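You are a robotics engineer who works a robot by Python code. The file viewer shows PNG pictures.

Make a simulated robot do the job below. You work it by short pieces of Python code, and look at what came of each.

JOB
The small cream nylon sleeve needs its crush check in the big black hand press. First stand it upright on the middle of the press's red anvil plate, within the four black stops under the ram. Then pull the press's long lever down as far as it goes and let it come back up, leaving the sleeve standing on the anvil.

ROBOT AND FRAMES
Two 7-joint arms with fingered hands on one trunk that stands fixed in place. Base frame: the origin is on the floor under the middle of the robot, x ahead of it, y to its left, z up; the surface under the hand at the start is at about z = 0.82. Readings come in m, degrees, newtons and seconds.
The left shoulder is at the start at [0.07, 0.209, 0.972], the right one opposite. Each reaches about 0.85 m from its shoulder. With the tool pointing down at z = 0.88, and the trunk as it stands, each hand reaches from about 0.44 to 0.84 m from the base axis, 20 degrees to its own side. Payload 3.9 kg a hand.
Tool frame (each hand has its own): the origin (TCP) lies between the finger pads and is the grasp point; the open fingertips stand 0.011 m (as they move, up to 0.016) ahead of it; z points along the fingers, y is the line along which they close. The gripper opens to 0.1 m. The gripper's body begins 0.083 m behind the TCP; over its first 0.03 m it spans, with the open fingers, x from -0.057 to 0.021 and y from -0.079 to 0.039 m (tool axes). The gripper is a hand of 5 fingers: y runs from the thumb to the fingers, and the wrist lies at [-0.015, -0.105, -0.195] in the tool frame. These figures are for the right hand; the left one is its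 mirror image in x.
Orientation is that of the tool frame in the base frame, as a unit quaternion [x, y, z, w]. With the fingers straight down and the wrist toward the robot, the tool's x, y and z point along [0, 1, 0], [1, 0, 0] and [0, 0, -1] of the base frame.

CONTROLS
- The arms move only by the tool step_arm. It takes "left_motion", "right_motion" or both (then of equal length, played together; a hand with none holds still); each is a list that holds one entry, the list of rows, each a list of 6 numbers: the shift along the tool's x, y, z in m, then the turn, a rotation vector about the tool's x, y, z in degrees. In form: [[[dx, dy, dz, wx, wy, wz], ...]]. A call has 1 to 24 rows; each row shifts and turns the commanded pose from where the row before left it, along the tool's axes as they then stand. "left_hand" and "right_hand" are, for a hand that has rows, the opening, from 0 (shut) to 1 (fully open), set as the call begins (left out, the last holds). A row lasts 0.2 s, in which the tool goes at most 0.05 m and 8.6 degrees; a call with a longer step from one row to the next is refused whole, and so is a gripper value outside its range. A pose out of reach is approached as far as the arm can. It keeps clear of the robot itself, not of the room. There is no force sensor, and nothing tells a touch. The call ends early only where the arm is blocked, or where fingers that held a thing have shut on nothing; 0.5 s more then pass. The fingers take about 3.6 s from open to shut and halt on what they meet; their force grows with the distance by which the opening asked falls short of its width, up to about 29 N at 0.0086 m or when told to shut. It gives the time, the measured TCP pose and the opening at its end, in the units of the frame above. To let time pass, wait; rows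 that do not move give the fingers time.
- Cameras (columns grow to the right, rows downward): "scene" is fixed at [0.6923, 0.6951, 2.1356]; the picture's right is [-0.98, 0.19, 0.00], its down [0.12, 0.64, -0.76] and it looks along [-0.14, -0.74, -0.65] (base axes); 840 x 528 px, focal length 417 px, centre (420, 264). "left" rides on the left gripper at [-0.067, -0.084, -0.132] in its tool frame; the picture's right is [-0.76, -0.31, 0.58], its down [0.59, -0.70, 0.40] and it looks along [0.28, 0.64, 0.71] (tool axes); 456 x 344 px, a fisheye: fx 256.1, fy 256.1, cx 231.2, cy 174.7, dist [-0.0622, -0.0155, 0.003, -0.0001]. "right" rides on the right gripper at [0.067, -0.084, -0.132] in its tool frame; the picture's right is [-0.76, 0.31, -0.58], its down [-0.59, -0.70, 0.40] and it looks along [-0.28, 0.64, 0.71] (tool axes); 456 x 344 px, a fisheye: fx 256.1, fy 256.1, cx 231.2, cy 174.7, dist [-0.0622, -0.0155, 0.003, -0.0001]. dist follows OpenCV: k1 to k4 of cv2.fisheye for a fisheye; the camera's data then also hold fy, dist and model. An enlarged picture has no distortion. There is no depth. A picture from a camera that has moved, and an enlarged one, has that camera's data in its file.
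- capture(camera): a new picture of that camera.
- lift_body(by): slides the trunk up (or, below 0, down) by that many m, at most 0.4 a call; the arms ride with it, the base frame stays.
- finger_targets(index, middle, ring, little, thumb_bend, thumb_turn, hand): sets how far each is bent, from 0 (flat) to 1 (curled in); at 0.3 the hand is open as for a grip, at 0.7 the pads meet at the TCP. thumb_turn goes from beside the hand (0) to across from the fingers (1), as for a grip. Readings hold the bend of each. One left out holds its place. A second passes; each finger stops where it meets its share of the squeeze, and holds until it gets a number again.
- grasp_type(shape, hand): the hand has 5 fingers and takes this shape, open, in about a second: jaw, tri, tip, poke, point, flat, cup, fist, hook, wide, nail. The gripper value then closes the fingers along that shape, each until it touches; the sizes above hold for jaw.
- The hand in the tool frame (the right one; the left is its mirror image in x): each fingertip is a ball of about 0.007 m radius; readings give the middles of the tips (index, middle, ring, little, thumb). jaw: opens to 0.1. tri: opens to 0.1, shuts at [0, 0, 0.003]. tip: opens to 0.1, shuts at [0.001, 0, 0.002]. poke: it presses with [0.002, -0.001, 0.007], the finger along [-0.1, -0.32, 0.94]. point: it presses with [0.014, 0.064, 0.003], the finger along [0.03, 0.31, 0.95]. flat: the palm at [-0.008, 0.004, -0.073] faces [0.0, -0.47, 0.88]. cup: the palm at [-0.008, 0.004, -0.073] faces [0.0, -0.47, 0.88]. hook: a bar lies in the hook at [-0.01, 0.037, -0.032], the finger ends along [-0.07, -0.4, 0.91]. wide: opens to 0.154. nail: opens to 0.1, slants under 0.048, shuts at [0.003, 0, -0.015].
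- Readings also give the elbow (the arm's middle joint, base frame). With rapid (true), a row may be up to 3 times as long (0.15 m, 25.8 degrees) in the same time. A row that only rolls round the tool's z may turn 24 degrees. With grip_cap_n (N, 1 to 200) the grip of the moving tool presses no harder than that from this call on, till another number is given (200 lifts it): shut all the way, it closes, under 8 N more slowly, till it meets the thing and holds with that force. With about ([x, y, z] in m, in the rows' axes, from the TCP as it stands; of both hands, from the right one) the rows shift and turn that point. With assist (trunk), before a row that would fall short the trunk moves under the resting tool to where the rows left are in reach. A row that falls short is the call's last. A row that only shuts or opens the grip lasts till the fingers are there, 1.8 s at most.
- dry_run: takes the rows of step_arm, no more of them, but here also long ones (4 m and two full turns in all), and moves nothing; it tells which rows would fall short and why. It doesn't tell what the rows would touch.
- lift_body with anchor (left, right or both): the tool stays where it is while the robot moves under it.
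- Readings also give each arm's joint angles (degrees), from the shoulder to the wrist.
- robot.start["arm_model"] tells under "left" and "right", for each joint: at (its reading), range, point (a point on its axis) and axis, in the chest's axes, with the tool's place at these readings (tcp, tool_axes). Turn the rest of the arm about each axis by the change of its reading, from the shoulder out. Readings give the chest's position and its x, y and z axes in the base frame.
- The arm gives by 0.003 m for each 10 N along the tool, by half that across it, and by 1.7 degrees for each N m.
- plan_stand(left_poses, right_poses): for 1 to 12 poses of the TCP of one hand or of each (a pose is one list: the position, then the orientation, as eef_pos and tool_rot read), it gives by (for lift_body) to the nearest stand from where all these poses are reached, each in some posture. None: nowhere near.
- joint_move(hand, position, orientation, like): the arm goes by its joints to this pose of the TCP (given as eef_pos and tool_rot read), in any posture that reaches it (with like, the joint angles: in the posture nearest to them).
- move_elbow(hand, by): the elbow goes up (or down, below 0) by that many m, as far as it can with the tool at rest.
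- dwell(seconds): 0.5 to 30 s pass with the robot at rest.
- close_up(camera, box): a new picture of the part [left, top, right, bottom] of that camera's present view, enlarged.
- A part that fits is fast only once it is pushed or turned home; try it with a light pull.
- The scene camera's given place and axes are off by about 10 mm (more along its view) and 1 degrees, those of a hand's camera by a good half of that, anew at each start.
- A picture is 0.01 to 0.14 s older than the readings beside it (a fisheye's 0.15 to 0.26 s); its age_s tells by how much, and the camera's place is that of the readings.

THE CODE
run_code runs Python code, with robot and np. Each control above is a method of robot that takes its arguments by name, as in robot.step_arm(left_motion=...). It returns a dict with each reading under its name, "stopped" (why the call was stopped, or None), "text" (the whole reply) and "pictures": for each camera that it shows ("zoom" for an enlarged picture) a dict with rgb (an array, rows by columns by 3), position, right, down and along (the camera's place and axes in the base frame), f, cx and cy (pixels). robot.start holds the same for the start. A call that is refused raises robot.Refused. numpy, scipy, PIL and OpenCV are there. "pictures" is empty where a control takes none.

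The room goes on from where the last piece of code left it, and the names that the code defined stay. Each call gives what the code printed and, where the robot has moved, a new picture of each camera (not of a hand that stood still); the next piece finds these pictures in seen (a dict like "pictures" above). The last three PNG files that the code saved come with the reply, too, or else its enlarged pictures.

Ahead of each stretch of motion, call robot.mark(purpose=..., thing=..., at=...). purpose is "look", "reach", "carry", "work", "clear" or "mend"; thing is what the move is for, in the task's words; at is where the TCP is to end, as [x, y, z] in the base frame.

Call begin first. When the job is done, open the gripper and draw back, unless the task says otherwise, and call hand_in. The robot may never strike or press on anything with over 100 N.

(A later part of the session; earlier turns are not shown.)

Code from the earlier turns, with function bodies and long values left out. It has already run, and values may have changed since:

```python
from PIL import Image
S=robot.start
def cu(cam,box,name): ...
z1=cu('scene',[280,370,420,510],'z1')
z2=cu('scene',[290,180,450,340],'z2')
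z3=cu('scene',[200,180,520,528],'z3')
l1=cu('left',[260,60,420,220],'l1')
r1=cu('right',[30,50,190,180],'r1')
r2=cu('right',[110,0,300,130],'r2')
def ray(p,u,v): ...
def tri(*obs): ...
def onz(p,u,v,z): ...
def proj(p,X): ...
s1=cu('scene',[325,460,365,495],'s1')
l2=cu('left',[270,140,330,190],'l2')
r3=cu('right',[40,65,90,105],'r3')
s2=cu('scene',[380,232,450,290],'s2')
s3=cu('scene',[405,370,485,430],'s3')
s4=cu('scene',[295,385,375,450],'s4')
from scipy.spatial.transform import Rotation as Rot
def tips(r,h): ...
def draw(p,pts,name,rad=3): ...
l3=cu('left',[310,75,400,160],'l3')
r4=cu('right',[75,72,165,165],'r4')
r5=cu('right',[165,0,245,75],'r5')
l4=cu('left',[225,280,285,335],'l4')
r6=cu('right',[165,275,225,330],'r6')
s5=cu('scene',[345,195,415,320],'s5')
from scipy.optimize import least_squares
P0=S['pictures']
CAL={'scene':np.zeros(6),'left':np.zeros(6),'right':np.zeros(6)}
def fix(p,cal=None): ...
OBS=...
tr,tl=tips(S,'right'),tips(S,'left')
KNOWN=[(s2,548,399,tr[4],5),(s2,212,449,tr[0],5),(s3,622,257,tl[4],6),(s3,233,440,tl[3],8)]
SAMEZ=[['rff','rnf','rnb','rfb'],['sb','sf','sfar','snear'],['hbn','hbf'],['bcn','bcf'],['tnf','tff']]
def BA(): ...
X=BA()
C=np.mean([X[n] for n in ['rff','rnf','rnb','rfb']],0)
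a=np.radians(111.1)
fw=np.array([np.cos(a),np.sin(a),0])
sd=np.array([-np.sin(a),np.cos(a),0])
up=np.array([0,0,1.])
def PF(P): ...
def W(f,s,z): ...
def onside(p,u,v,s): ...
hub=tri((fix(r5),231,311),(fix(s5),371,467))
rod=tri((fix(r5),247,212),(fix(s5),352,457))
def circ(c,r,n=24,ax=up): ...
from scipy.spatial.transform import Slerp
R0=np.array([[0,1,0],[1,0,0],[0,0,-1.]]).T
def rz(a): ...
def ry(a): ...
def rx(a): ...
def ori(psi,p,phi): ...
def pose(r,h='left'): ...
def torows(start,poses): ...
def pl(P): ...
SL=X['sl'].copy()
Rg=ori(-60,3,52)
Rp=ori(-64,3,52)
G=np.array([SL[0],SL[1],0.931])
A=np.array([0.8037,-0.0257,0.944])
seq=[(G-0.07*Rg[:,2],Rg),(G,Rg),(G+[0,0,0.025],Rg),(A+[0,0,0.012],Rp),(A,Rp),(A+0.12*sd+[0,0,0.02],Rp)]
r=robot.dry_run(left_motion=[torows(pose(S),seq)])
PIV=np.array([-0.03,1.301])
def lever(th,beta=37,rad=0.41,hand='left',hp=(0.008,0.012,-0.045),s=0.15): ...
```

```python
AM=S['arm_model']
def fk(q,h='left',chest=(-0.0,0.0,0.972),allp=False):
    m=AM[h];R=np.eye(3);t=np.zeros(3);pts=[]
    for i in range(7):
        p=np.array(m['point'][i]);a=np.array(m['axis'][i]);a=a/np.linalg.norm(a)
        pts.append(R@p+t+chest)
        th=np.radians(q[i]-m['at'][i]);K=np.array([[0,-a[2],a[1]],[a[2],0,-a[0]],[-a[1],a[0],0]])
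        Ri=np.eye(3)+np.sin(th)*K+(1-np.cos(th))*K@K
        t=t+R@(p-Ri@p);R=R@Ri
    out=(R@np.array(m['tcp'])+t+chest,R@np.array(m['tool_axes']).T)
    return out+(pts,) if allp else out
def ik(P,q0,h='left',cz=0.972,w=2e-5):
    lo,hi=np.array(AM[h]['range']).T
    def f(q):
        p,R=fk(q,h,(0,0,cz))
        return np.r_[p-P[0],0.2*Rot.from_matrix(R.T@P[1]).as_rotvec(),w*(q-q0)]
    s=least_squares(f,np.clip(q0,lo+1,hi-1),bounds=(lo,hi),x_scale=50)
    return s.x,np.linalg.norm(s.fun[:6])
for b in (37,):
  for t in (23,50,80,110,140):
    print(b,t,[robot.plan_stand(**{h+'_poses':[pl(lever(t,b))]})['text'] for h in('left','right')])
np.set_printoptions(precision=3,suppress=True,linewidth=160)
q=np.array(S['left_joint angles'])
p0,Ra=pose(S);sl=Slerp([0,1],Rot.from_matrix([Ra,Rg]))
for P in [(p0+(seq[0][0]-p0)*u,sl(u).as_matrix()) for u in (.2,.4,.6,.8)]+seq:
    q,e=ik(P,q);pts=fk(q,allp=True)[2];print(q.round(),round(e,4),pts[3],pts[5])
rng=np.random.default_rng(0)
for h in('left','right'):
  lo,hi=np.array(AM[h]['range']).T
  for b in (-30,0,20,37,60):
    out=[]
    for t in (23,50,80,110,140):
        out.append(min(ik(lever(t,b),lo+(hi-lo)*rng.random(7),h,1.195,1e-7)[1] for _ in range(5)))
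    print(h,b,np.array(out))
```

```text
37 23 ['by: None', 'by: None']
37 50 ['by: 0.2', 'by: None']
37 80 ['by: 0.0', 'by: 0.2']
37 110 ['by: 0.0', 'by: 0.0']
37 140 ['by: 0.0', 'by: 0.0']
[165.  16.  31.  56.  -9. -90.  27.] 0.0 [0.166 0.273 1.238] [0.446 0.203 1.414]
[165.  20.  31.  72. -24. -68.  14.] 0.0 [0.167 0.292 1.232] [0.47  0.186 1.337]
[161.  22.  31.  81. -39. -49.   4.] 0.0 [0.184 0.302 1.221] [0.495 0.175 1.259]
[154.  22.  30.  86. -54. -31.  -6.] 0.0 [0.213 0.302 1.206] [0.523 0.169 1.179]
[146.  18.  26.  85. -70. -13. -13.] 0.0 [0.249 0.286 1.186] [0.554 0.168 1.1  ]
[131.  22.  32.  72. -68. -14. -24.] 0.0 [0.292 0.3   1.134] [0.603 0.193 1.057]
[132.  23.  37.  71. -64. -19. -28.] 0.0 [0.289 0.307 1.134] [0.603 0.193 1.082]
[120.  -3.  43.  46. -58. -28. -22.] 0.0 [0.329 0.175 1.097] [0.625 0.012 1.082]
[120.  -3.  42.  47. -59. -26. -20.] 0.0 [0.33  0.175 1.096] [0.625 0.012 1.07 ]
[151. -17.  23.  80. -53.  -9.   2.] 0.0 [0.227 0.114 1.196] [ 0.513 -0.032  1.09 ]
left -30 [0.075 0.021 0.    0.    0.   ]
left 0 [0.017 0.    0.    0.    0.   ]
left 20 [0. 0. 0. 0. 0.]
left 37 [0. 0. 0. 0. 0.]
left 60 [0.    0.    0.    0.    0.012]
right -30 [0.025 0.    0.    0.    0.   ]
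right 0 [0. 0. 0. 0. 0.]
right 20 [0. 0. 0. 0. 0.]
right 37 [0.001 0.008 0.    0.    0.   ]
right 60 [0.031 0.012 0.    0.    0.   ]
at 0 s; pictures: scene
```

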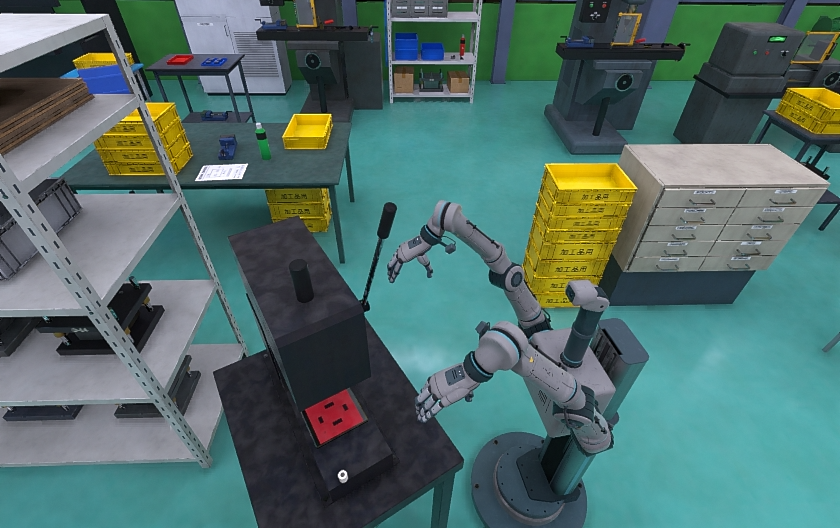

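```python
def lever(th,beta=37,rad=0.405,gam=0,hand='left',s=0.15,hy=0.012,hz=-0.045):
    t=np.radians(th);er=np.sin(t)*fw+np.cos(t)*up;et=np.cos(t)*fw-np.sin(t)*up
    R=np.array([er,-et,-sd]).T@rx(37-beta)
    R=R@Rot.from_rotvec(np.radians(gam)*np.array([0,-0.47,0.883])).as_matrix()
    Hc=W(PIV[0],s,PIV[1])+rad*er
    return Hc-R@np.array([0.015 if hand=='left' else -0.015,hy,hz]),R
def sh(P,dz=-0.22):return (P[0]+[0,0,dz],P[1])
def back(P,d):return (P[0]-d*P[1][:,2],P[1])
for h,bs in(('left',(20,30,37,45,55)),('right',(-10,0,10,20))):
  for b in bs:
    L=[lever(t,b,hand=h) for t in (23,38,53,68,83,98,113,128,143)]
    path=[sh(back(L[0],0.09))]+[sh(P) for P in L]
    if h=='left': path=[seq[1],seq[4],(A+0.15*sd+0.05*fw+[0,0,0.03],Rp)]+path
    r=robot.dry_run(**{h+'_motion':[torows(pose(S,h),path)]})
    wr=L[0][0]+L[0][1]@np.array([0.015 if h=='left' else -0.015,-0.105,-0.195])
    print(h,b,round(np.linalg.norm(wr-[0.07,0.209 if h=='left' else -0.209,1.192]),3),r['text'].split('fingertips')[0][:400])
```

```text
left 20 0.606 left hand would fall short: row 12, 13 (row 12: joint 5, 7 at its end (1 is at the shoulder); short by 0.092 m and 14.0 degrees; another posture of the arm reaches the last pose; with assist the robot looks for a place from which the rows are in reach)
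left 
left 30 0.591 left hand would fall short: row 11, 12, 13 (row 11: joint 5, 7 at its end (1 is at the shoulder); short by 0.035 m and 5.0 degrees; another posture of the arm reaches the last pose; with assist the robot looks for a place from which the rows are in reach)
left 
left 37 0.584 left hand would fall short: row 8, 9, 10, 11, 12, 13 (row 8: joint 5 at its end (1 is at the shoulder); short by 0.035 m and 5.0 degrees; another posture of the arm reaches the last pose; with assist the robot looks for a place from which the rows are in reach)
left 
left 45 0.581 left hand would fall short: row 8, 9, 10, 11, 12, 13 (row 8: joint 3, 5 at its end (1 is at the shoulder); short by 0.074 m and 11.0 degrees; another posture of the arm reaches the last pose; with assist the robot looks for a place from which the rows are in reach)
left 
left 55 0.582 every row is in reach
left 
right -10 0.643 right hand would fall short: row 1, 2, 3 (row 1: the arm is stretched; short by 0.273 m and 69.0 degrees; another posture of the arm reaches the last pose; with assist the robot looks for a place from which the rows are in reach)
right 
right 0 0.633 right hand would fall short: row 2 (row 2: the arm is stretched; short by 0.012 m and 0.0 degrees; another posture of the arm reaches the last pose; with assist the robot looks for a place from which the rows are in reach)
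right 
right 10 0.628 every row is in reach
right 
right 20 0.629 right hand would fall short: row 2 (row 2: the arm is stretched; short by 0.006 m and 0.0 degrees; another posture of the arm reaches the last pose; with assist the robot looks for a place from which the rows are in reach)
right
at 0 s; pictures: scene
```

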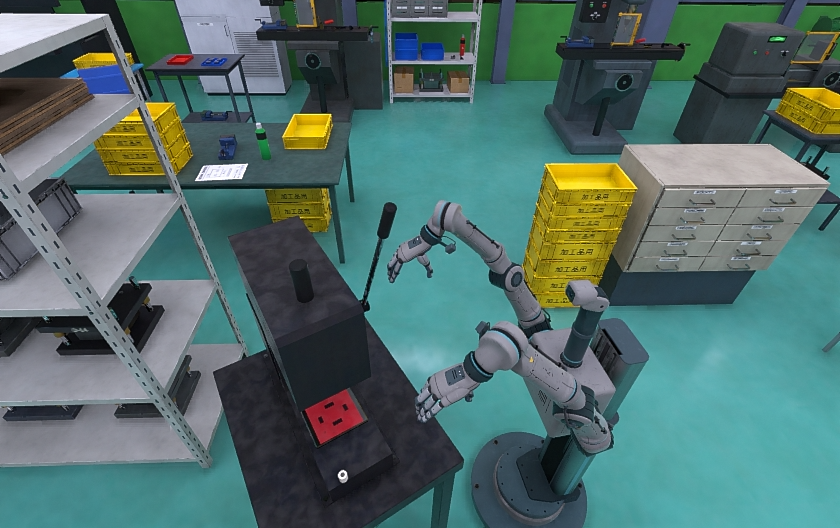

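```python
def line(Pa,Pb,vmax=0.04,wmax=7.0,nmin=1,ease=True):
    d=np.linalg.norm(Pb[0]-Pa[0]);a=np.degrees(Rot.from_matrix(Pa[1].T@Pb[1]).magnitude())
    k=1.35 if ease else 1
    n=max(nmin,int(np.ceil(k*max(d/vmax,a/wmax))))
    u=np.arange(1,n+1)/n
    if ease:u=0.4*u+0.6*(1-np.cos(np.pi*u))/2
    s=Slerp([0,1],Rot.from_matrix([Pa[1],Pb[1]]))
    return [(Pa[0]+(Pb[0]-Pa[0])*v,s(min(v,1)).as_matrix()) for v in u]
cur=S
def go(poses,h='left',start=None,**kw):
    global cur
    rows=torows(start or pose(cur,h),poses)
    cur=robot.step_arm(**{h+'_motion':[rows]},**kw)
    p,R=pose(cur,h)
    print('t',cur['t'],'stopped',cur['stopped'],'pos',p,'err mm',(p-poses[-1][0])*1000,'rot err',np.degrees(Rot.from_matrix(R.T@poses[-1][1]).magnitude()).round(2),'gap',cur[h+'_finger_gap'],'q',cur[h+'_joint angles'],'chest',cur['chest position'])
    return cur
np.set_printoptions(precision=4,suppress=True,linewidth=160)
robot.mark(purpose='reach',thing='cream nylon sleeve',at=[float(v) for v in G])
cur=robot.grasp_type(shape='tip',hand='left')
print(cur['left_fingertips'],cur['left_bend'])
PG=(G-0.05*Rg[:,2],Rg)
ps=line(pose(cur),PG);print(len(ps))
go(ps,left_hand=0.55)
print(cur['text']);print(tips(cur,'left'))
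```

```text
[[-0.0011, 0.0557, 0.0004], [0.0093, -0.0101, -0.0282], [0.0236, -0.0146, -0.0354], [0.0352, -0.012, -0.0418], [-0.0005, -0.0582, 0.0031]] [0.3, 0.89, 0.9, 0.91, 0.29, 0.98]
15
t 4.4 stopped None pos [0.7486 0.1492 0.9611] err mm [-0.7483 -0.9422 -0.6409] rot err 0.2 gap 0.0575 q [143.5, 15.6, 22.5, 81.9, -61.1, -9.7, -21.4] chest [-0.001, 0.0002, 0.9719]
t: 4.4
left_eef_pos: [0.7486, 0.1492, 0.9611]
left_tool_rot: [0.865, 0.242, 0.43, -0.091]
left_finger_gap: 0.0575
left_shape: tip
left_bend: [0.46, 0.91, 0.93, 0.96, 0.48, 1.0]
left_fingertips: [[-0.0001, 0.0351, 0.0037], [0.0074, -0.0117, -0.032], [0.0241, -0.0175, -0.0415], [0.0331, -0.0159, -0.0491], [-0.0002, -0.0351, 0.003]]
left_joint angles: [143.5, 15.6, 22.5, 81.9, -61.1, -9.7, -21.4]
left_elbow: [0.2613, 0.276, 1.1817]
right_eef_pos: [0.5279, -0.2079, 1.2907]
right_tool_rot: [0.707, 0.707, 0.0, 0.0]
right_finger_gap: 0.0998
right_shape: jaw
right_bend: [0.3, 0.3, 0.3, 0.3, 0.3, 0.98]
right_fingertips: [[0.0066, 0.0553, 0.0001], [-0.0108, 0.0575, 0.0039], [-0.0277, 0.0575, 0.0], [-0.0431, 0.052, -0.0212], [0.0006, -0.0573, 0.0031]]
right_joint angles: [156.5, 7.7, 29.9, 23.2, 13.1, -123.5, 47.0]
right_elbow: [0.2081, -0.2357, 1.2275]
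left joints allow a turn about the tool's z of: [70.0, -10.0]
trunk travel left (down, up): [-0.614, 0.226]
chest position: [-0.001, 0.0002, 0.9719]
chest axes: [[1.0, 0.0, 0.0], [0.0, 1.0, 0.0001], [0.0, -0.0001, 1.0]]
[[0.7686 0.1201 0.9605]
 [0.7242 0.1502 0.986 ]
 [0.7232 0.1574 1.0047]
 [0.7233 0.1563 1.0165]
 [0.7332 0.1806 0.9573]]
at 4 s; pictures: scene, left
```

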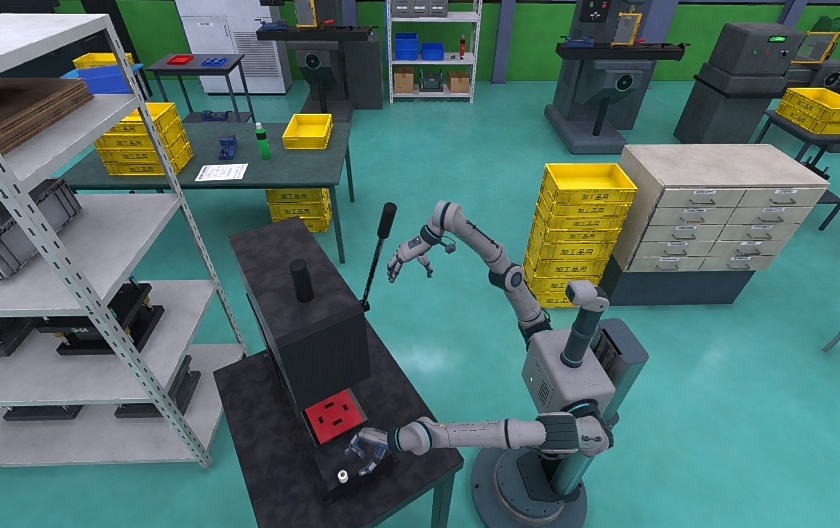

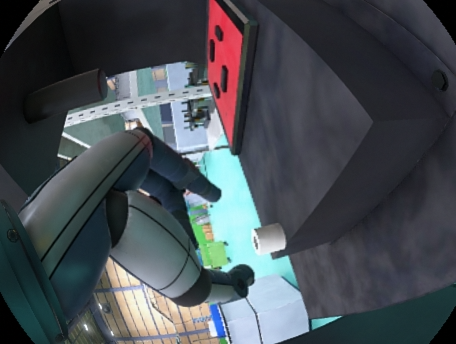

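```python
def cu(cam,box,name,pts=None,rad=2):
    p=robot.close_up(camera=cam,box=box)['pictures']['zoom'];p['cam']=cam
    if pts is None: Image.fromarray(p['rgb']).save(name+'.png')
    else: draw(fix(p),pts,name,rad)
    return p
t1=tips(cur,'left');L1=seen['left'];L1['cam']='left'
pts=[t1[0],t1[4],SL]
a1=cu('scene',[330,440,390,490],'a1',pts)
a2=cu('left',[190,170,320,300],'a2',pts+[SL-[0,0,.023],X['bcf']])
a3=cu('right',[30,55,110,135],'a3',pts)
for p in(a1,a2,a3):print([proj(fix(p),x) for x in pts],p['f'])
```

```text
[array([276.5942, 132.7444]), array([431.3594, 343.223 ]), array([236.4424, 367.0555])] 4401.1
[array([95.9166, 67.5465]), array([188.54  , 330.7115]), array([211.0156, 232.7723])] 764.8
[array([293.4235, 255.4244]), array([169.677 , 220.1185]), array([249.6154, 224.6711])] 592.6
at 4 s; pictures: a1.png, a2.png, a3.png
```

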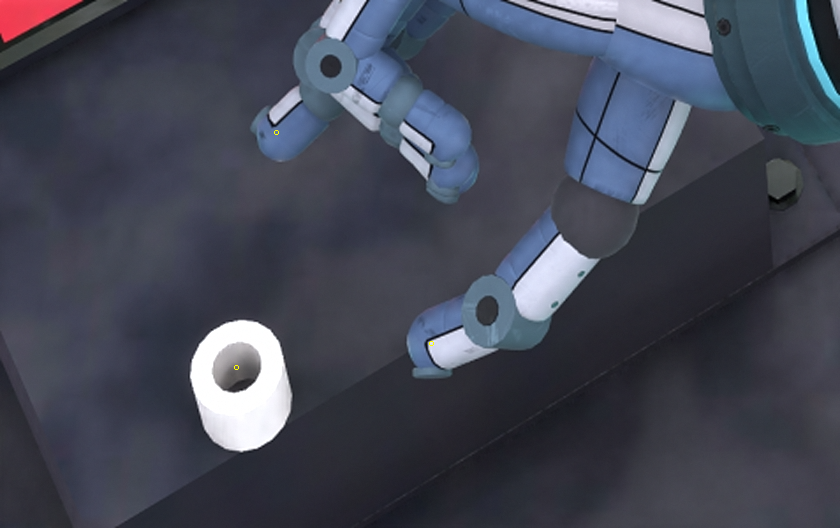

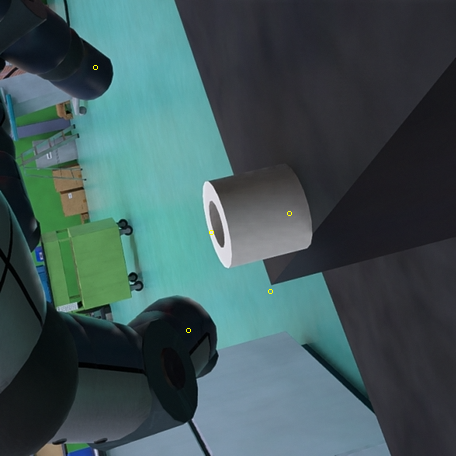

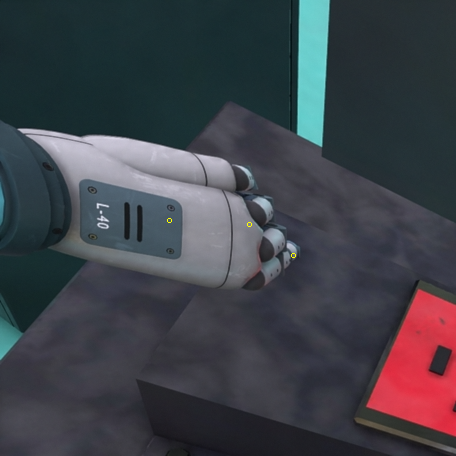

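```python
a2['w']=3;L1['w']=1.5
OBS['sl'].append((a2,217,224));OBS['bcf'].append((a2,272,284));OBS['bcn'].append((L1,373,120))
KNOWN+=[(a1,281,135,t1[0],4),(a1,434,342,t1[4],4),(a2,90,75,t1[0],4),(a2,184,329,t1[4],5)]
X=BA()
SL=X['sl'].copy()
draw(fix(a2),circ(SL,0.012)+circ(SL-[0,0,.0225],0.012),'b',1)
a4=cu('left',[20,0,270,170],'a4',[X[n] for n in('sb','sf','sfar','snear','rff','rnf')]+circ(W(0,0,1.064),0.02),1)
```

```text
cost 17.491545318344212 72 max 1.5491914728320064
{'scene': array([ 0.0062, -0.0011,  0.0116, -0.002 ,  0.0109, -0.0057]), 'left': array([ 0.0033, -0.0054, -0.0066, -0.0054,  0.0045, -0.0029]), 'right': array([ 0.0033, -0.0003,  0.0008, -0.0075,  0.0034,  0.0045])}
rff [0.8453 0.0618 0.9226] [0.0009 0.0008 0.0012]
rnf [0.7147 0.0121 0.9225] [0.0008 0.0008 0.0012]
rnb [ 0.765  -0.1185  0.9225] [0.0012 0.001  0.0012]
rfb [ 0.8959 -0.0683  0.9225] [0.0014 0.0011 0.0012]
sb [ 0.8163 -0.059   0.9271] [0.001  0.0009 0.0013]
sf [0.7927 0.0023 0.927 ] [0.0009 0.0008 0.0012]
sfar [ 0.8429 -0.0136  0.9271] [0.001  0.0009 0.0012]
snear [ 0.7664 -0.0427  0.9271] [0.0009 0.0009 0.0013]
sl [0.7857 0.1668 0.9338] [0.0008 0.0006 0.0009]
hbn [0.6767 0.0296 1.172 ] [0.0008 0.0008 0.001 ]
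hbf [0.8627 0.0996 1.172 ] [0.0009 0.001  0.0011]
bcn [0.6405 0.1223 0.9102] [0.0008 0.0007 0.001 ]
bcf [0.8267 0.1931 0.9102] [0.0009 0.0007 0.001 ]
tnf [0.4226 0.142  0.8137] [0.0021 0.0023 0.0057]
tff [0.9848 0.3615 0.8137] [0.0051 0.0045 0.0057]
bolt [0.6353 0.0996 0.8348] [0.001  0.0009 0.0019]
at 4 s; pictures: b.png, a4.png
```

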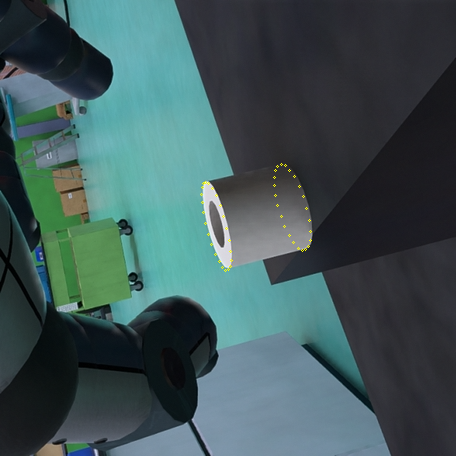

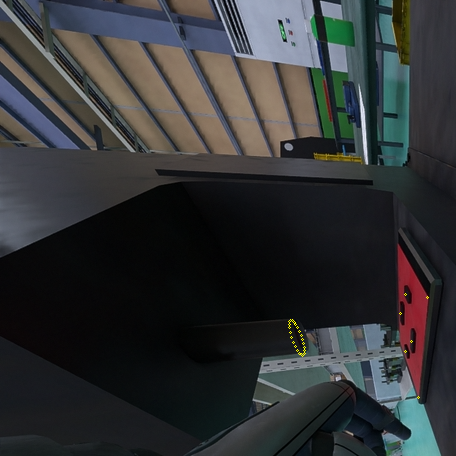

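```python
C=np.mean([X[n] for n in ['rff','rnf','rnb','rfb']],0)
G=np.array([SL[0],SL[1],0.9255])-0.0035*Rg[:,2]
robot.mark(purpose='reach',thing='cream nylon sleeve',at=[float(v) for v in G])
go(line(pose(cur),(G,Rg),vmax=0.015),left_hand=0.42)
t2=tips(cur,'left');print(t2,cur['left_fingertips'])
pts=[t2[0],t2[4],SL]
b1=cu('scene',[325,455,375,500],'a1',pts)
b2=cu('left',[170,170,310,310],'a2',pts)
```

```text
t 5.9 stopped None pos [0.7834 0.1672 0.9251] err mm [ 0.1567  1.6389 -2.5519] rot err 0.16 gap 0.0406 q [133.1, 18.4, 27.3, 72.8, -61.3, -10.6, -27.6] chest [-0.0009, 0.0003, 0.9719]
[[0.7991 0.1446 0.9245]
 [0.76   0.1691 0.9513]
 [0.7581 0.1754 0.9687]
 [0.7591 0.175  0.9811]
 [0.7708 0.1935 0.9217]] [[-0.0002, 0.0274, 0.003], [0.0092, -0.012, -0.0318], [0.0241, -0.0175, -0.0415], [0.0342, -0.016, -0.0486], [-0.0001, -0.0292, 0.003]]
at 6 s; pictures: scene, left, a1.png, a2.png
```

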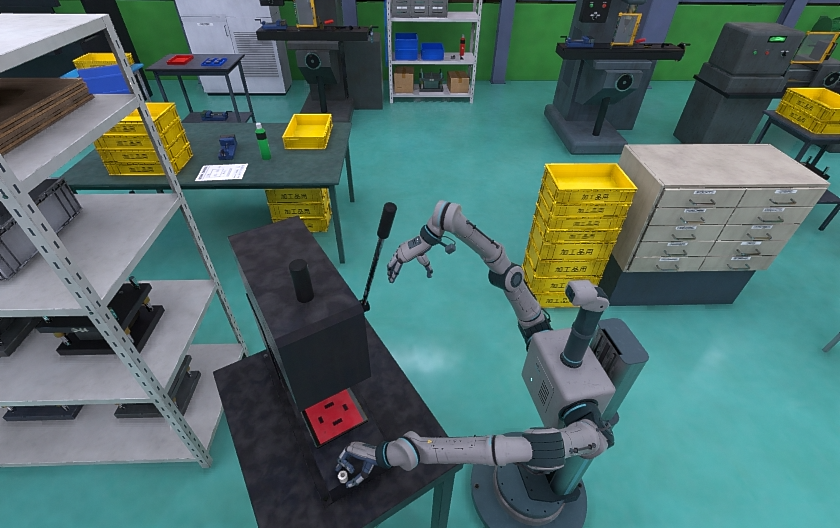

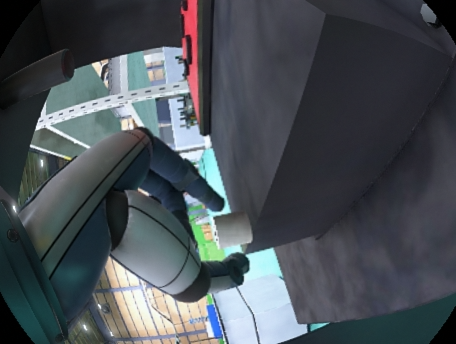

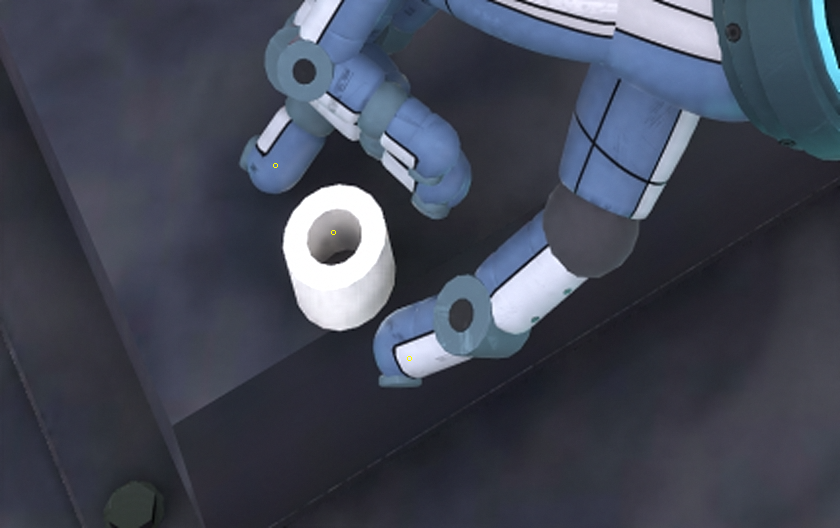

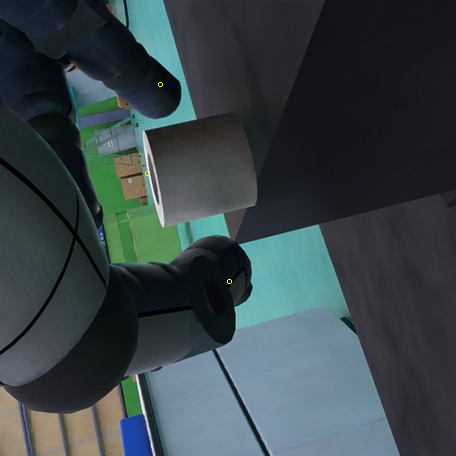

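```python
cur=robot.step_arm(left_motion=[[[0,0,0,0,0,0]]],left_hand=0.0,grip_cap_n=8)
print(cur['t'],cur['stopped'],cur['left_finger_gap'],cur['left_fingertips'],cur['left_eef_pos'],cur['left_bend'])
t3=tips(cur,'left');print(t3)
pts=circ(SL,0.012)
b3=cu('scene',[325,455,375,500],'a1',pts,1)
b4=cu('left',[170,170,310,310],'a2',pts+circ(SL-[0,0,.0225],0.012),1)
```

```text
7.6 None 0.0192 [[-0.0008, 0.0171, 0.0037], [0.0081, -0.0148, -0.0393], [0.0233, -0.0181, -0.0463], [0.0321, -0.0168, -0.0548], [-0.0005, -0.0163, 0.0019]] [0.7831, 0.167, 0.9254] [0.61, 0.95, 0.97, 1.0, 0.62, 1.0]
[[0.7938 0.1533 0.9234]
 [0.7524 0.1681 0.9552]
 [0.7537 0.1736 0.9713]
 [0.753  0.1723 0.9835]
 [0.776  0.1816 0.923 ]]
at 8 s; pictures: scene, left, a1.png, a2.png
```

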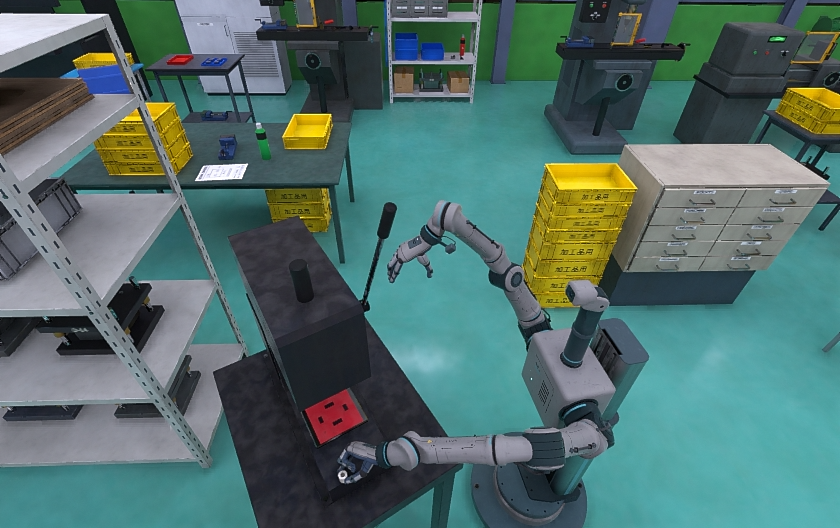

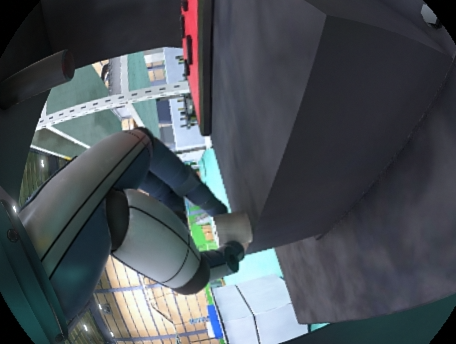

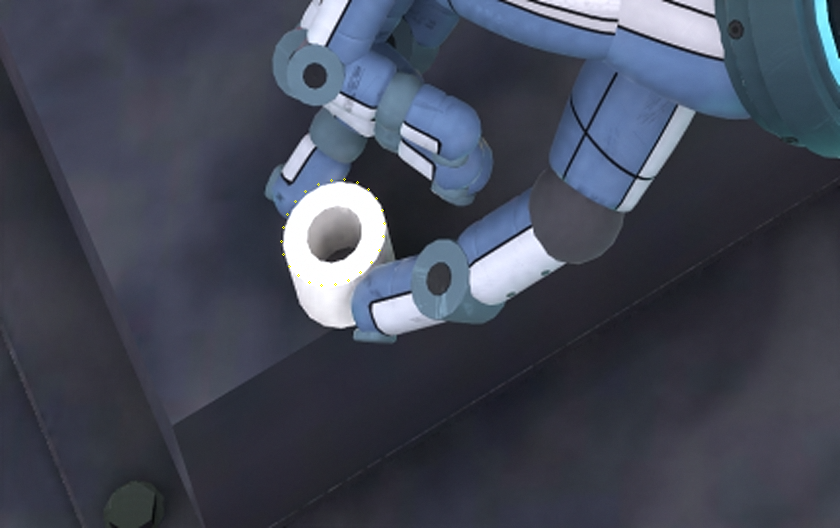

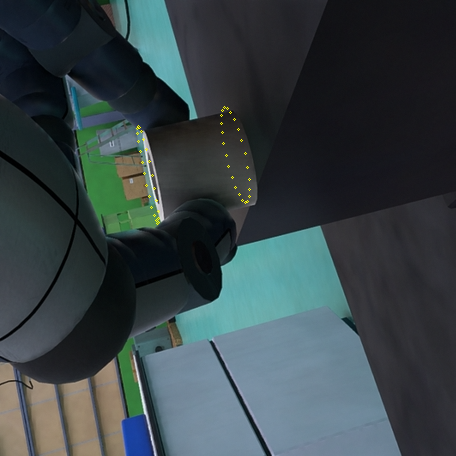

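```python
Pg=pose(cur)
vr=[]
for f_ in (0,-0.03,-0.06):
    for dz in (0.108,0.13):
        vr+=circ(np.array([SL[0],SL[1],Pg[0][2]+dz])+f_*fw,0.02)
c1=cu('scene',[320,410,420,495],'a1',vr,1)
c2=cu('right',[20,40,130,135],'a2',vr,1)
```

```text
at 8 s; pictures: a1.png, a2.png
```

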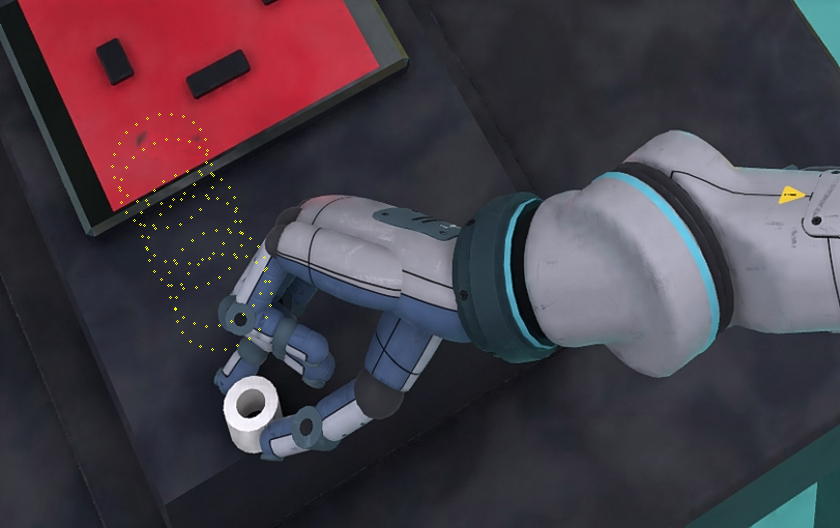

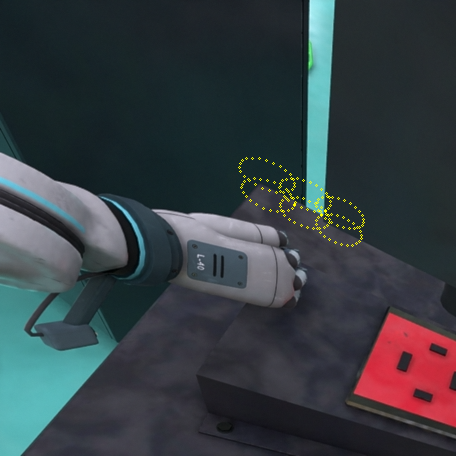

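```python
from scipy.interpolate import PchipInterpolator
def curve(Ps,vmax=0.03,wmax=7,n=None):
    pts=np.array([P[0] for P in Ps]);Rs=Rot.from_matrix([P[1] for P in Ps])
    seg=[max(np.linalg.norm(pts[i+1]-pts[i])/vmax,np.degrees((Rs[i].inv()*Rs[i+1]).magnitude())/wmax) for i in range(len(Ps)-1)]
    s=np.r_[0,np.cumsum(seg)];n=n or int(np.ceil(1.4*s[-1]))
    u=np.arange(1,n+1)/n;u=(0.4*u+0.6*(1-np.cos(np.pi*u))/2)*s[-1];u=np.minimum(u,s[-1])
    f=PchipInterpolator(s,pts);sl=Slerp(s,Rs)
    return [(f(v),sl(v).as_matrix()) for v in u]
off=Pg[1].T@(SL-Pg[0])   # sleeve top in tool frame
Rp=rz(-3)@Pg[1]
AC=(C+np.mean([X[n] for n in ['sb','sf','sfar','snear']],0))/2
dzA=C[2]-X['bcn'][2]
A=np.array([AC[0],AC[1],SL[2]+dzA])-Rp@off;print(A,dzA)
zc=Pg[0][2]+0.028
def at(p,z):return np.array([p[0],p[1],z])
way=[Pg,(Pg[0]+[0,0,0.016],Pg[1]),(at(A+0.11*fw-0.015*sd,zc),rz(-1)@Pg[1]),(at(A+0.05*fw,zc),Rp),(at(A+0.01*fw,zc-0.001),Rp),(A+[0,0,0.007],Rp)]
ps=curve(way,vmax=0.02);print(len(ps))
print(robot.dry_run(left_motion=[torows(Pg,ps)])['text'])
robot.mark(purpose='carry',thing='cream nylon sleeve',at=[float(v) for v in A])
go(ps)
tgt=np.array([AC[0],AC[1],C[2]])
Pn=pose(cur);top=Pn[0]+Pn[1]@off
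pts=circ(tgt,0.012)+[top]
d1=cu('scene',[310,390,360,435],'a1',pts,1)
d2=cu('left',[170,170,310,310],'a2',pts+[X[n] for n in('sb','sf','sfar','snear')],1)
```

```text
[ 0.8023 -0.0279  0.9377] 0.012345539451554033
16
every row is in reach
left fingertips at the last pose, as now bent (base frame): [[0.813, -0.043, 0.944], [0.772, -0.026, 0.976], [0.774, -0.021, 0.992], [0.773, -0.022, 1.005], [0.796, -0.013, 0.945]]
t 11.3 stopped None pos [ 0.8015 -0.0294  0.9453] err mm [-0.8293 -1.4539  0.5545] rot err 0.22 gap 0.0184 q [121.7, -5.7, 36.3, 46.9, -54.0, -24.7, -19.6] chest [-0.0006, 0.0006, 0.9728]
at 11 s; pictures: scene, left, a1.png, a2.png
```

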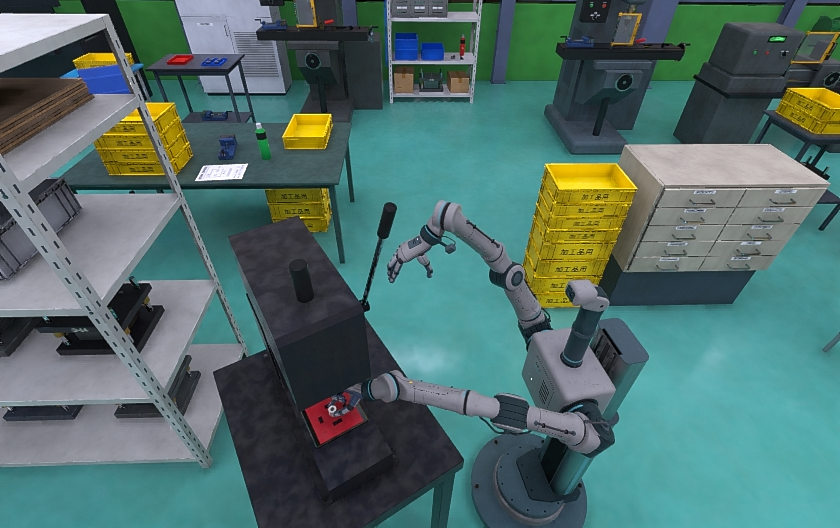

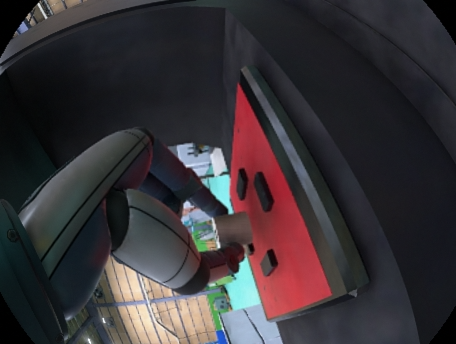

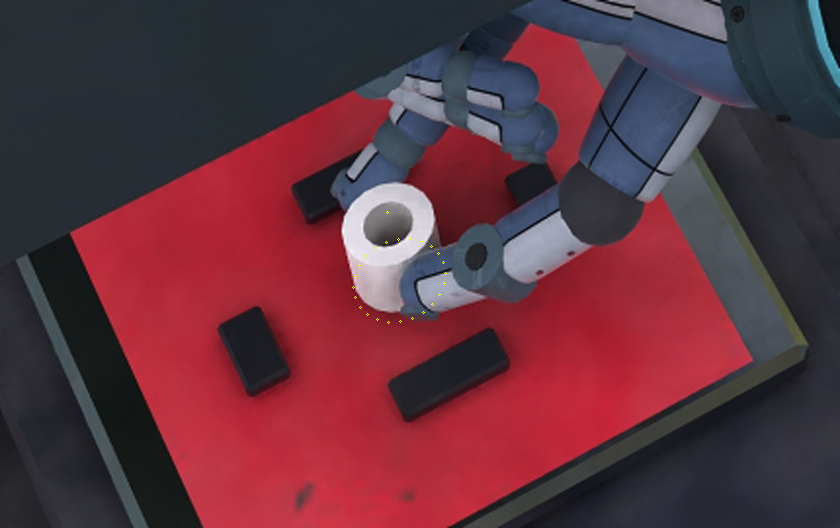

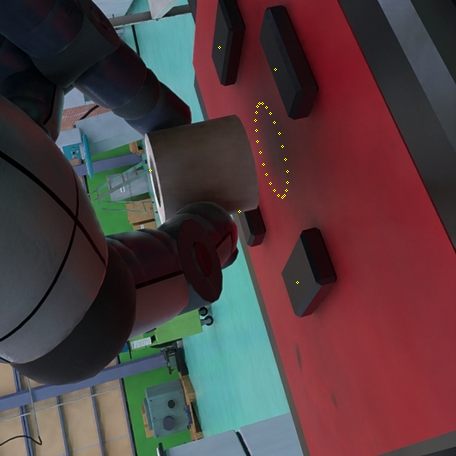

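```python
Pn=pose(cur)
go(line(Pn,(Pn[0]+[0,0,-0.0085]+0.0005*sd,Pn[1]),nmin=3))
d3=cu('scene',[310,390,360,435],'a1',circ(tgt,0.012),1)
d4=cu('left',[190,185,290,285],'a2')
```

```text
t 12.2 stopped None pos [ 0.8021 -0.0292  0.9378] err mm [1.0665 0.38   1.    ] rot err 0.15 gap 0.0174 q [121.7, -6.1, 35.0, 47.7, -54.6, -23.3, -18.6] chest [-0.0006, 0.0006, 0.9728]
at 12 s; pictures: scene, left, a1.png, a2.png
```

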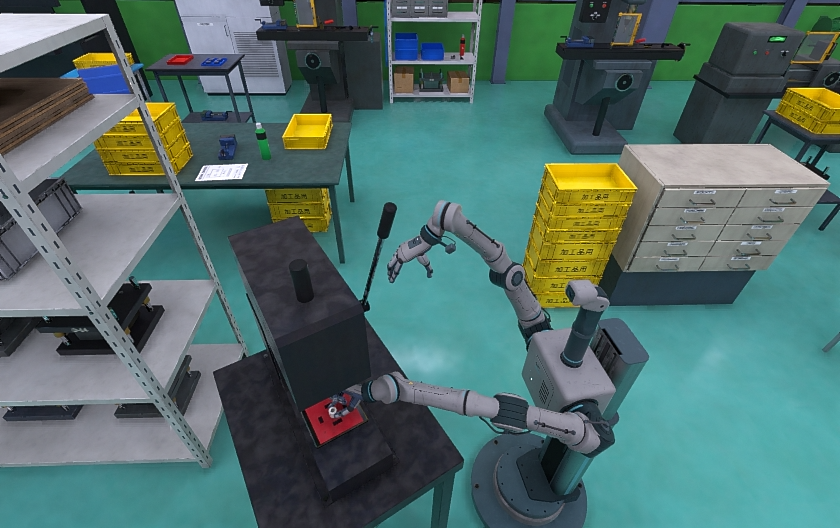

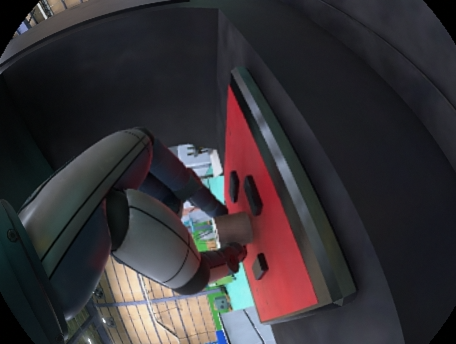

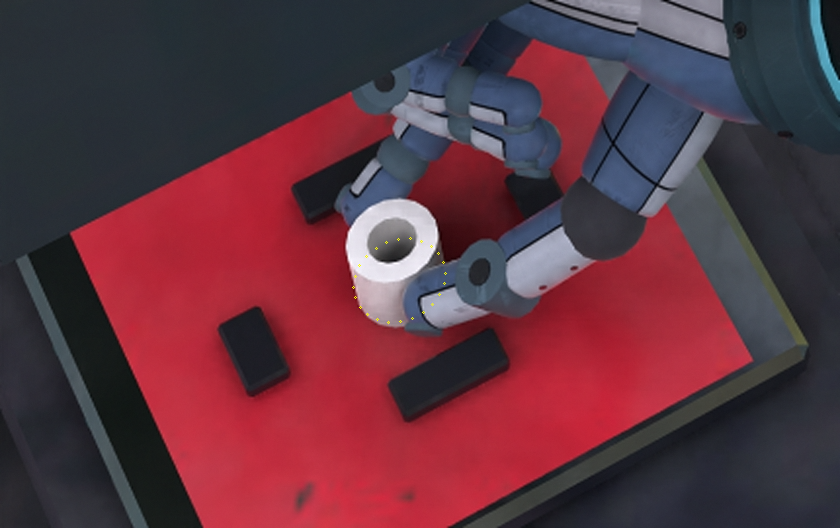

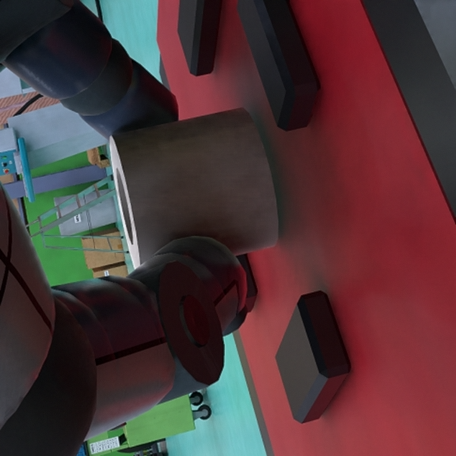

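```python
robot.mark(purpose='clear',thing='cream nylon sleeve',at=[float(v) for v in cur['left_eef_pos']])
cur=robot.step_arm(left_motion=[[[0,0,0,0,0,0]]],left_hand=0.45)
print(cur['t'],cur['stopped'],cur['left_finger_gap'],tips(cur,'left'))
d5=cu('scene',[310,390,360,435],'a1',circ(tgt,0.012),1)
e1=cu('scene',[370,198,405,245],'a2')
e2=cu('scene',[350,285,385,320],'a3')
```

```text
13.7 None 0.05 [[ 0.8186 -0.0548  0.9369]
 [ 0.776  -0.0274  0.9646]
 [ 0.7777 -0.0205  0.9809]
 [ 0.7768 -0.021   0.9928]
 [ 0.7894 -0.0009  0.9344]]
at 14 s; pictures: scene, left, a1.png, a2.png, a3.png
```

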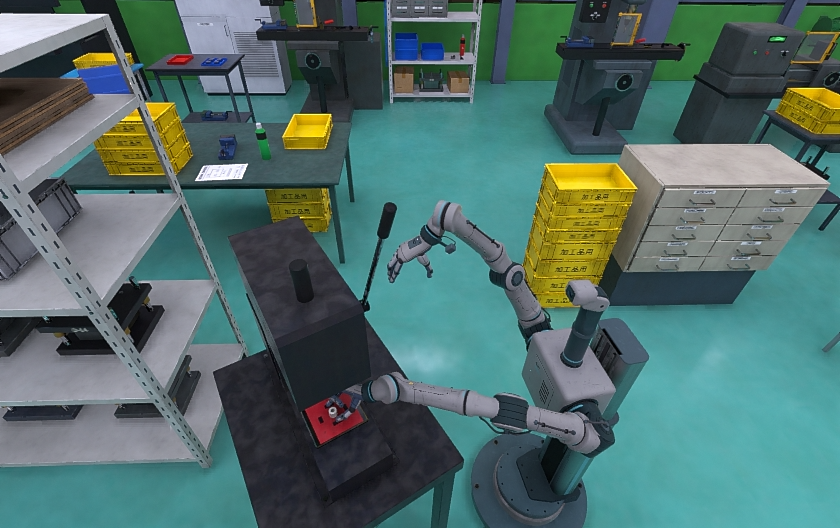

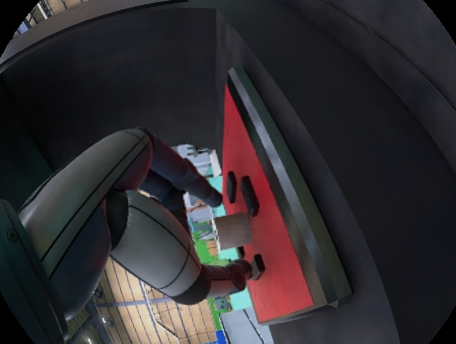

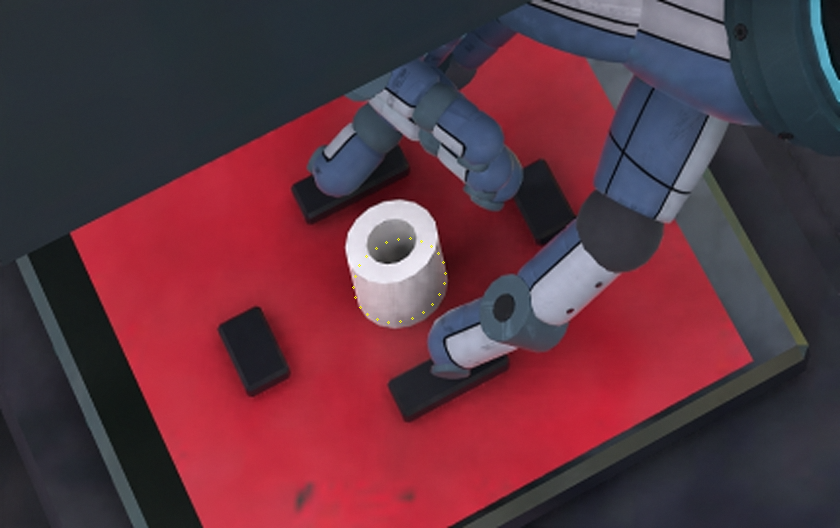

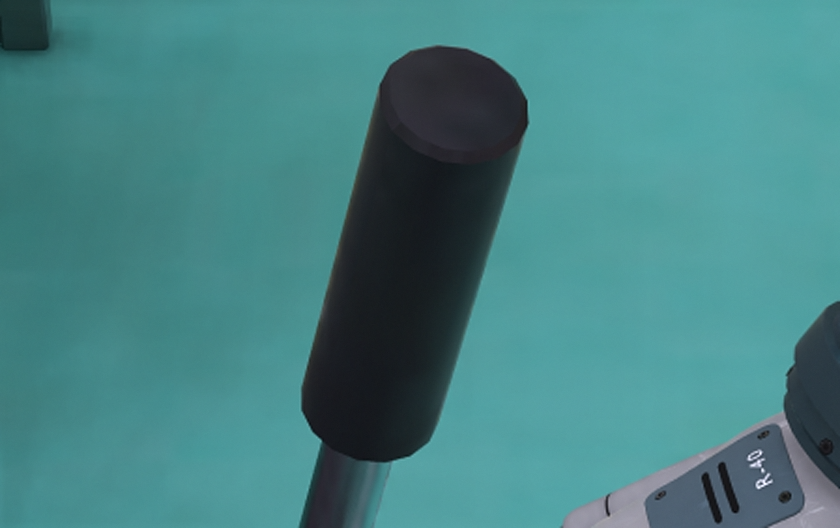

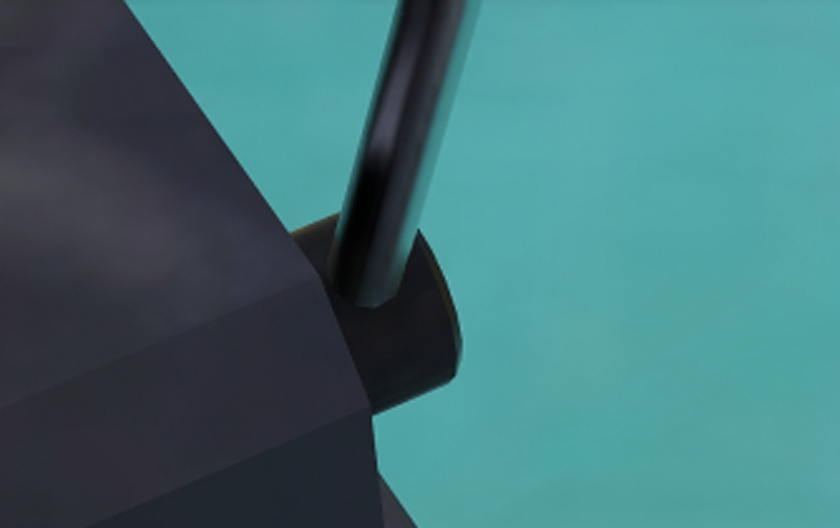

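```python
e3=cu('right',[175,0,240,65],'a1')
def gam(p,name,g=0.55):Image.fromarray((255*(p['rgb']/255.)**g).astype(np.uint8)).resize((p['rgb'].shape[1]*2,p['rgb'].shape[0]*2),Image.LANCZOS).save(name+'.png')
gam(e3,'a1');print(e3['f'])
```

```text
1097.9
at 14 s; pictures: a1.png
```

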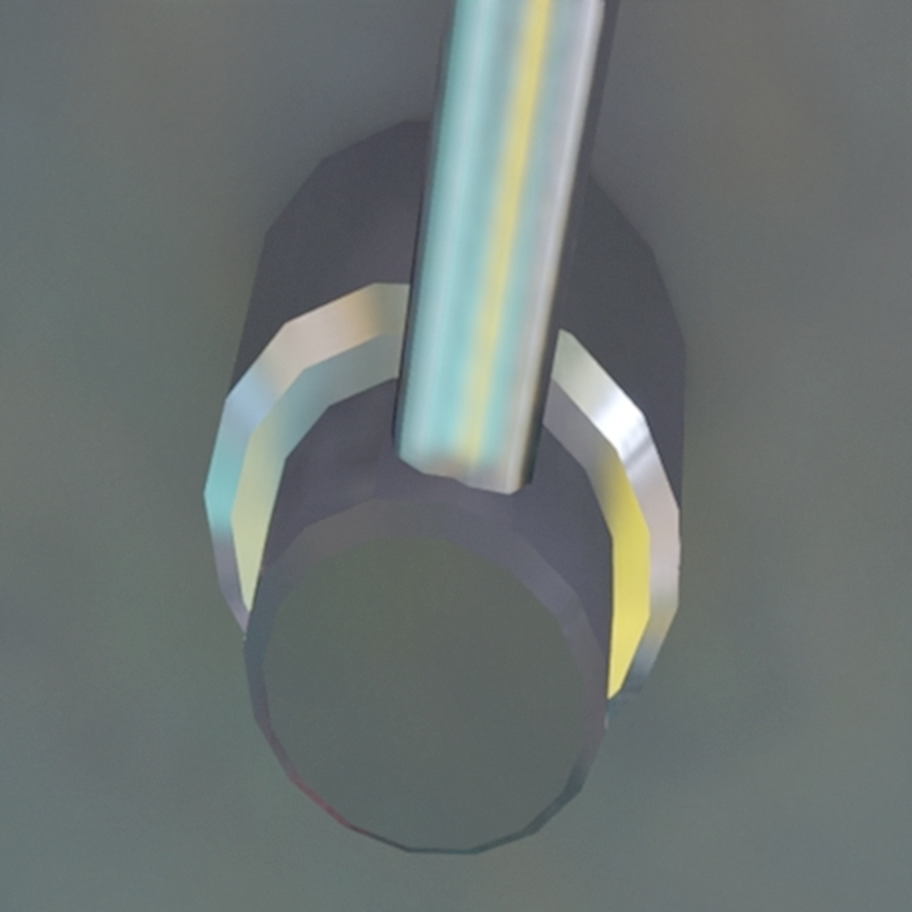

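```python
def plane(p,a,b):
    o,d1=ray(fix(p),*a);_,d2=ray(fix(p),*b);n=np.cross(d1,d2);return o,n/np.linalg.norm(n)
oR,n1=plane(e3,(443/2,0),(392/2,435/2));_,n2=plane(e3,(619/2,0),(535/2,470/2));nR=(n1+n2)/2
oS,dA=ray(fix(e2),365,280);_,dB=ray(fix(e1),455,101);nS=np.cross(dA,dB);nS/=np.linalg.norm(nS)
d=np.cross(nR,nS);d*=np.sign(d[2])/np.linalg.norm(d);print('rod dir',d@fw,d@sd,d[2],np.degrees(np.arctan2(d@fw,d[2])))
for dd in(dA,dB,ray(fix(e1),370,412)[1]):
    t=(oR-oS)@nR/(dd@nR);print(PF(oS+t*dd),t)
print('foot',PF(tri((fix(e2),365,280),(fix(e3),232,222))[0]))
hb=tri((fix(e2),432,283),(fix(e3),213,346));print('hub end',PF(hb[0]),hb[1])
for s in(0.16,0.165,0.17):print(PF(onside(e3,213,346,s)))
for s in(0.146,0.148,0.15,0.152):print(PF(onside(e1,455,101,s)),PF(onside(e1,370,412,s)),PF(onside(e2,365,280,s)))
print('handle dia',147/e1['f']*((onside(e1,455,101,.15)-oS)@fix(e1)['along']))
for n in X:print(n,PF(X[n]))
```

```text
rod dir 0.35584443361209894 0.03892882939569684 0.9337340549156194 20.861757210027083
[-0.0252  0.1519  1.3122] 1.1386730949730945
[0.1209 0.1679 1.6956] 0.7958107140294968
[0.0888 0.1647 1.6113] 0.8662665144170947
foot [-0.022   0.1501  1.3174]
hub end [-0.0276  0.1653  1.3028] [0.0007, 0.0007]
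[-0.0294  0.16    1.3003]
[-0.0282  0.165   1.3032]
[-0.0271  0.17    1.3061]
[0.1622 0.146  1.726 ] [0.1263 0.146  1.6425] [-0.0106  0.146   1.3285]
[0.1584 0.148  1.7232] [0.1222 0.148  1.6391] [-0.0155  0.148   1.3229]
[0.1547 0.15   1.7204] [0.1182 0.15   1.6358] [-0.0205  0.15    1.3174]
[0.1509 0.152  1.7176] [0.1142 0.152  1.6325] [-0.0254  0.152   1.3119]
handle dia 0.023280635009794753
rff [ 0.0695 -0.0698  0.9226]
rnf [0.0702 0.0699 0.9225]
rnb [-0.0697  0.07    0.9225]
rfb [-0.0701 -0.0702  0.9225]
sb [-0.0327  0.0007  0.9271]
sf [0.033  0.0006 0.927 ]
sfar [ 0.0001 -0.0405  0.9271]
snear [0.0005 0.0414 0.9271]
sl [ 0.189  -0.052   0.9338]
hbn [0.1002 0.099  1.172 ]
hbf [ 0.0985 -0.0997  1.172 ]
bcn [0.1997 0.0995 0.9102]
bcf [ 0.1988 -0.0997  0.9102]
tnf [0.2966 0.2957 0.8137]
tff [ 0.299  -0.3078  0.8137]
bolt [0.1804 0.1125 0.8348]
at 14 s; pictures: none, as the robot has not moved
```

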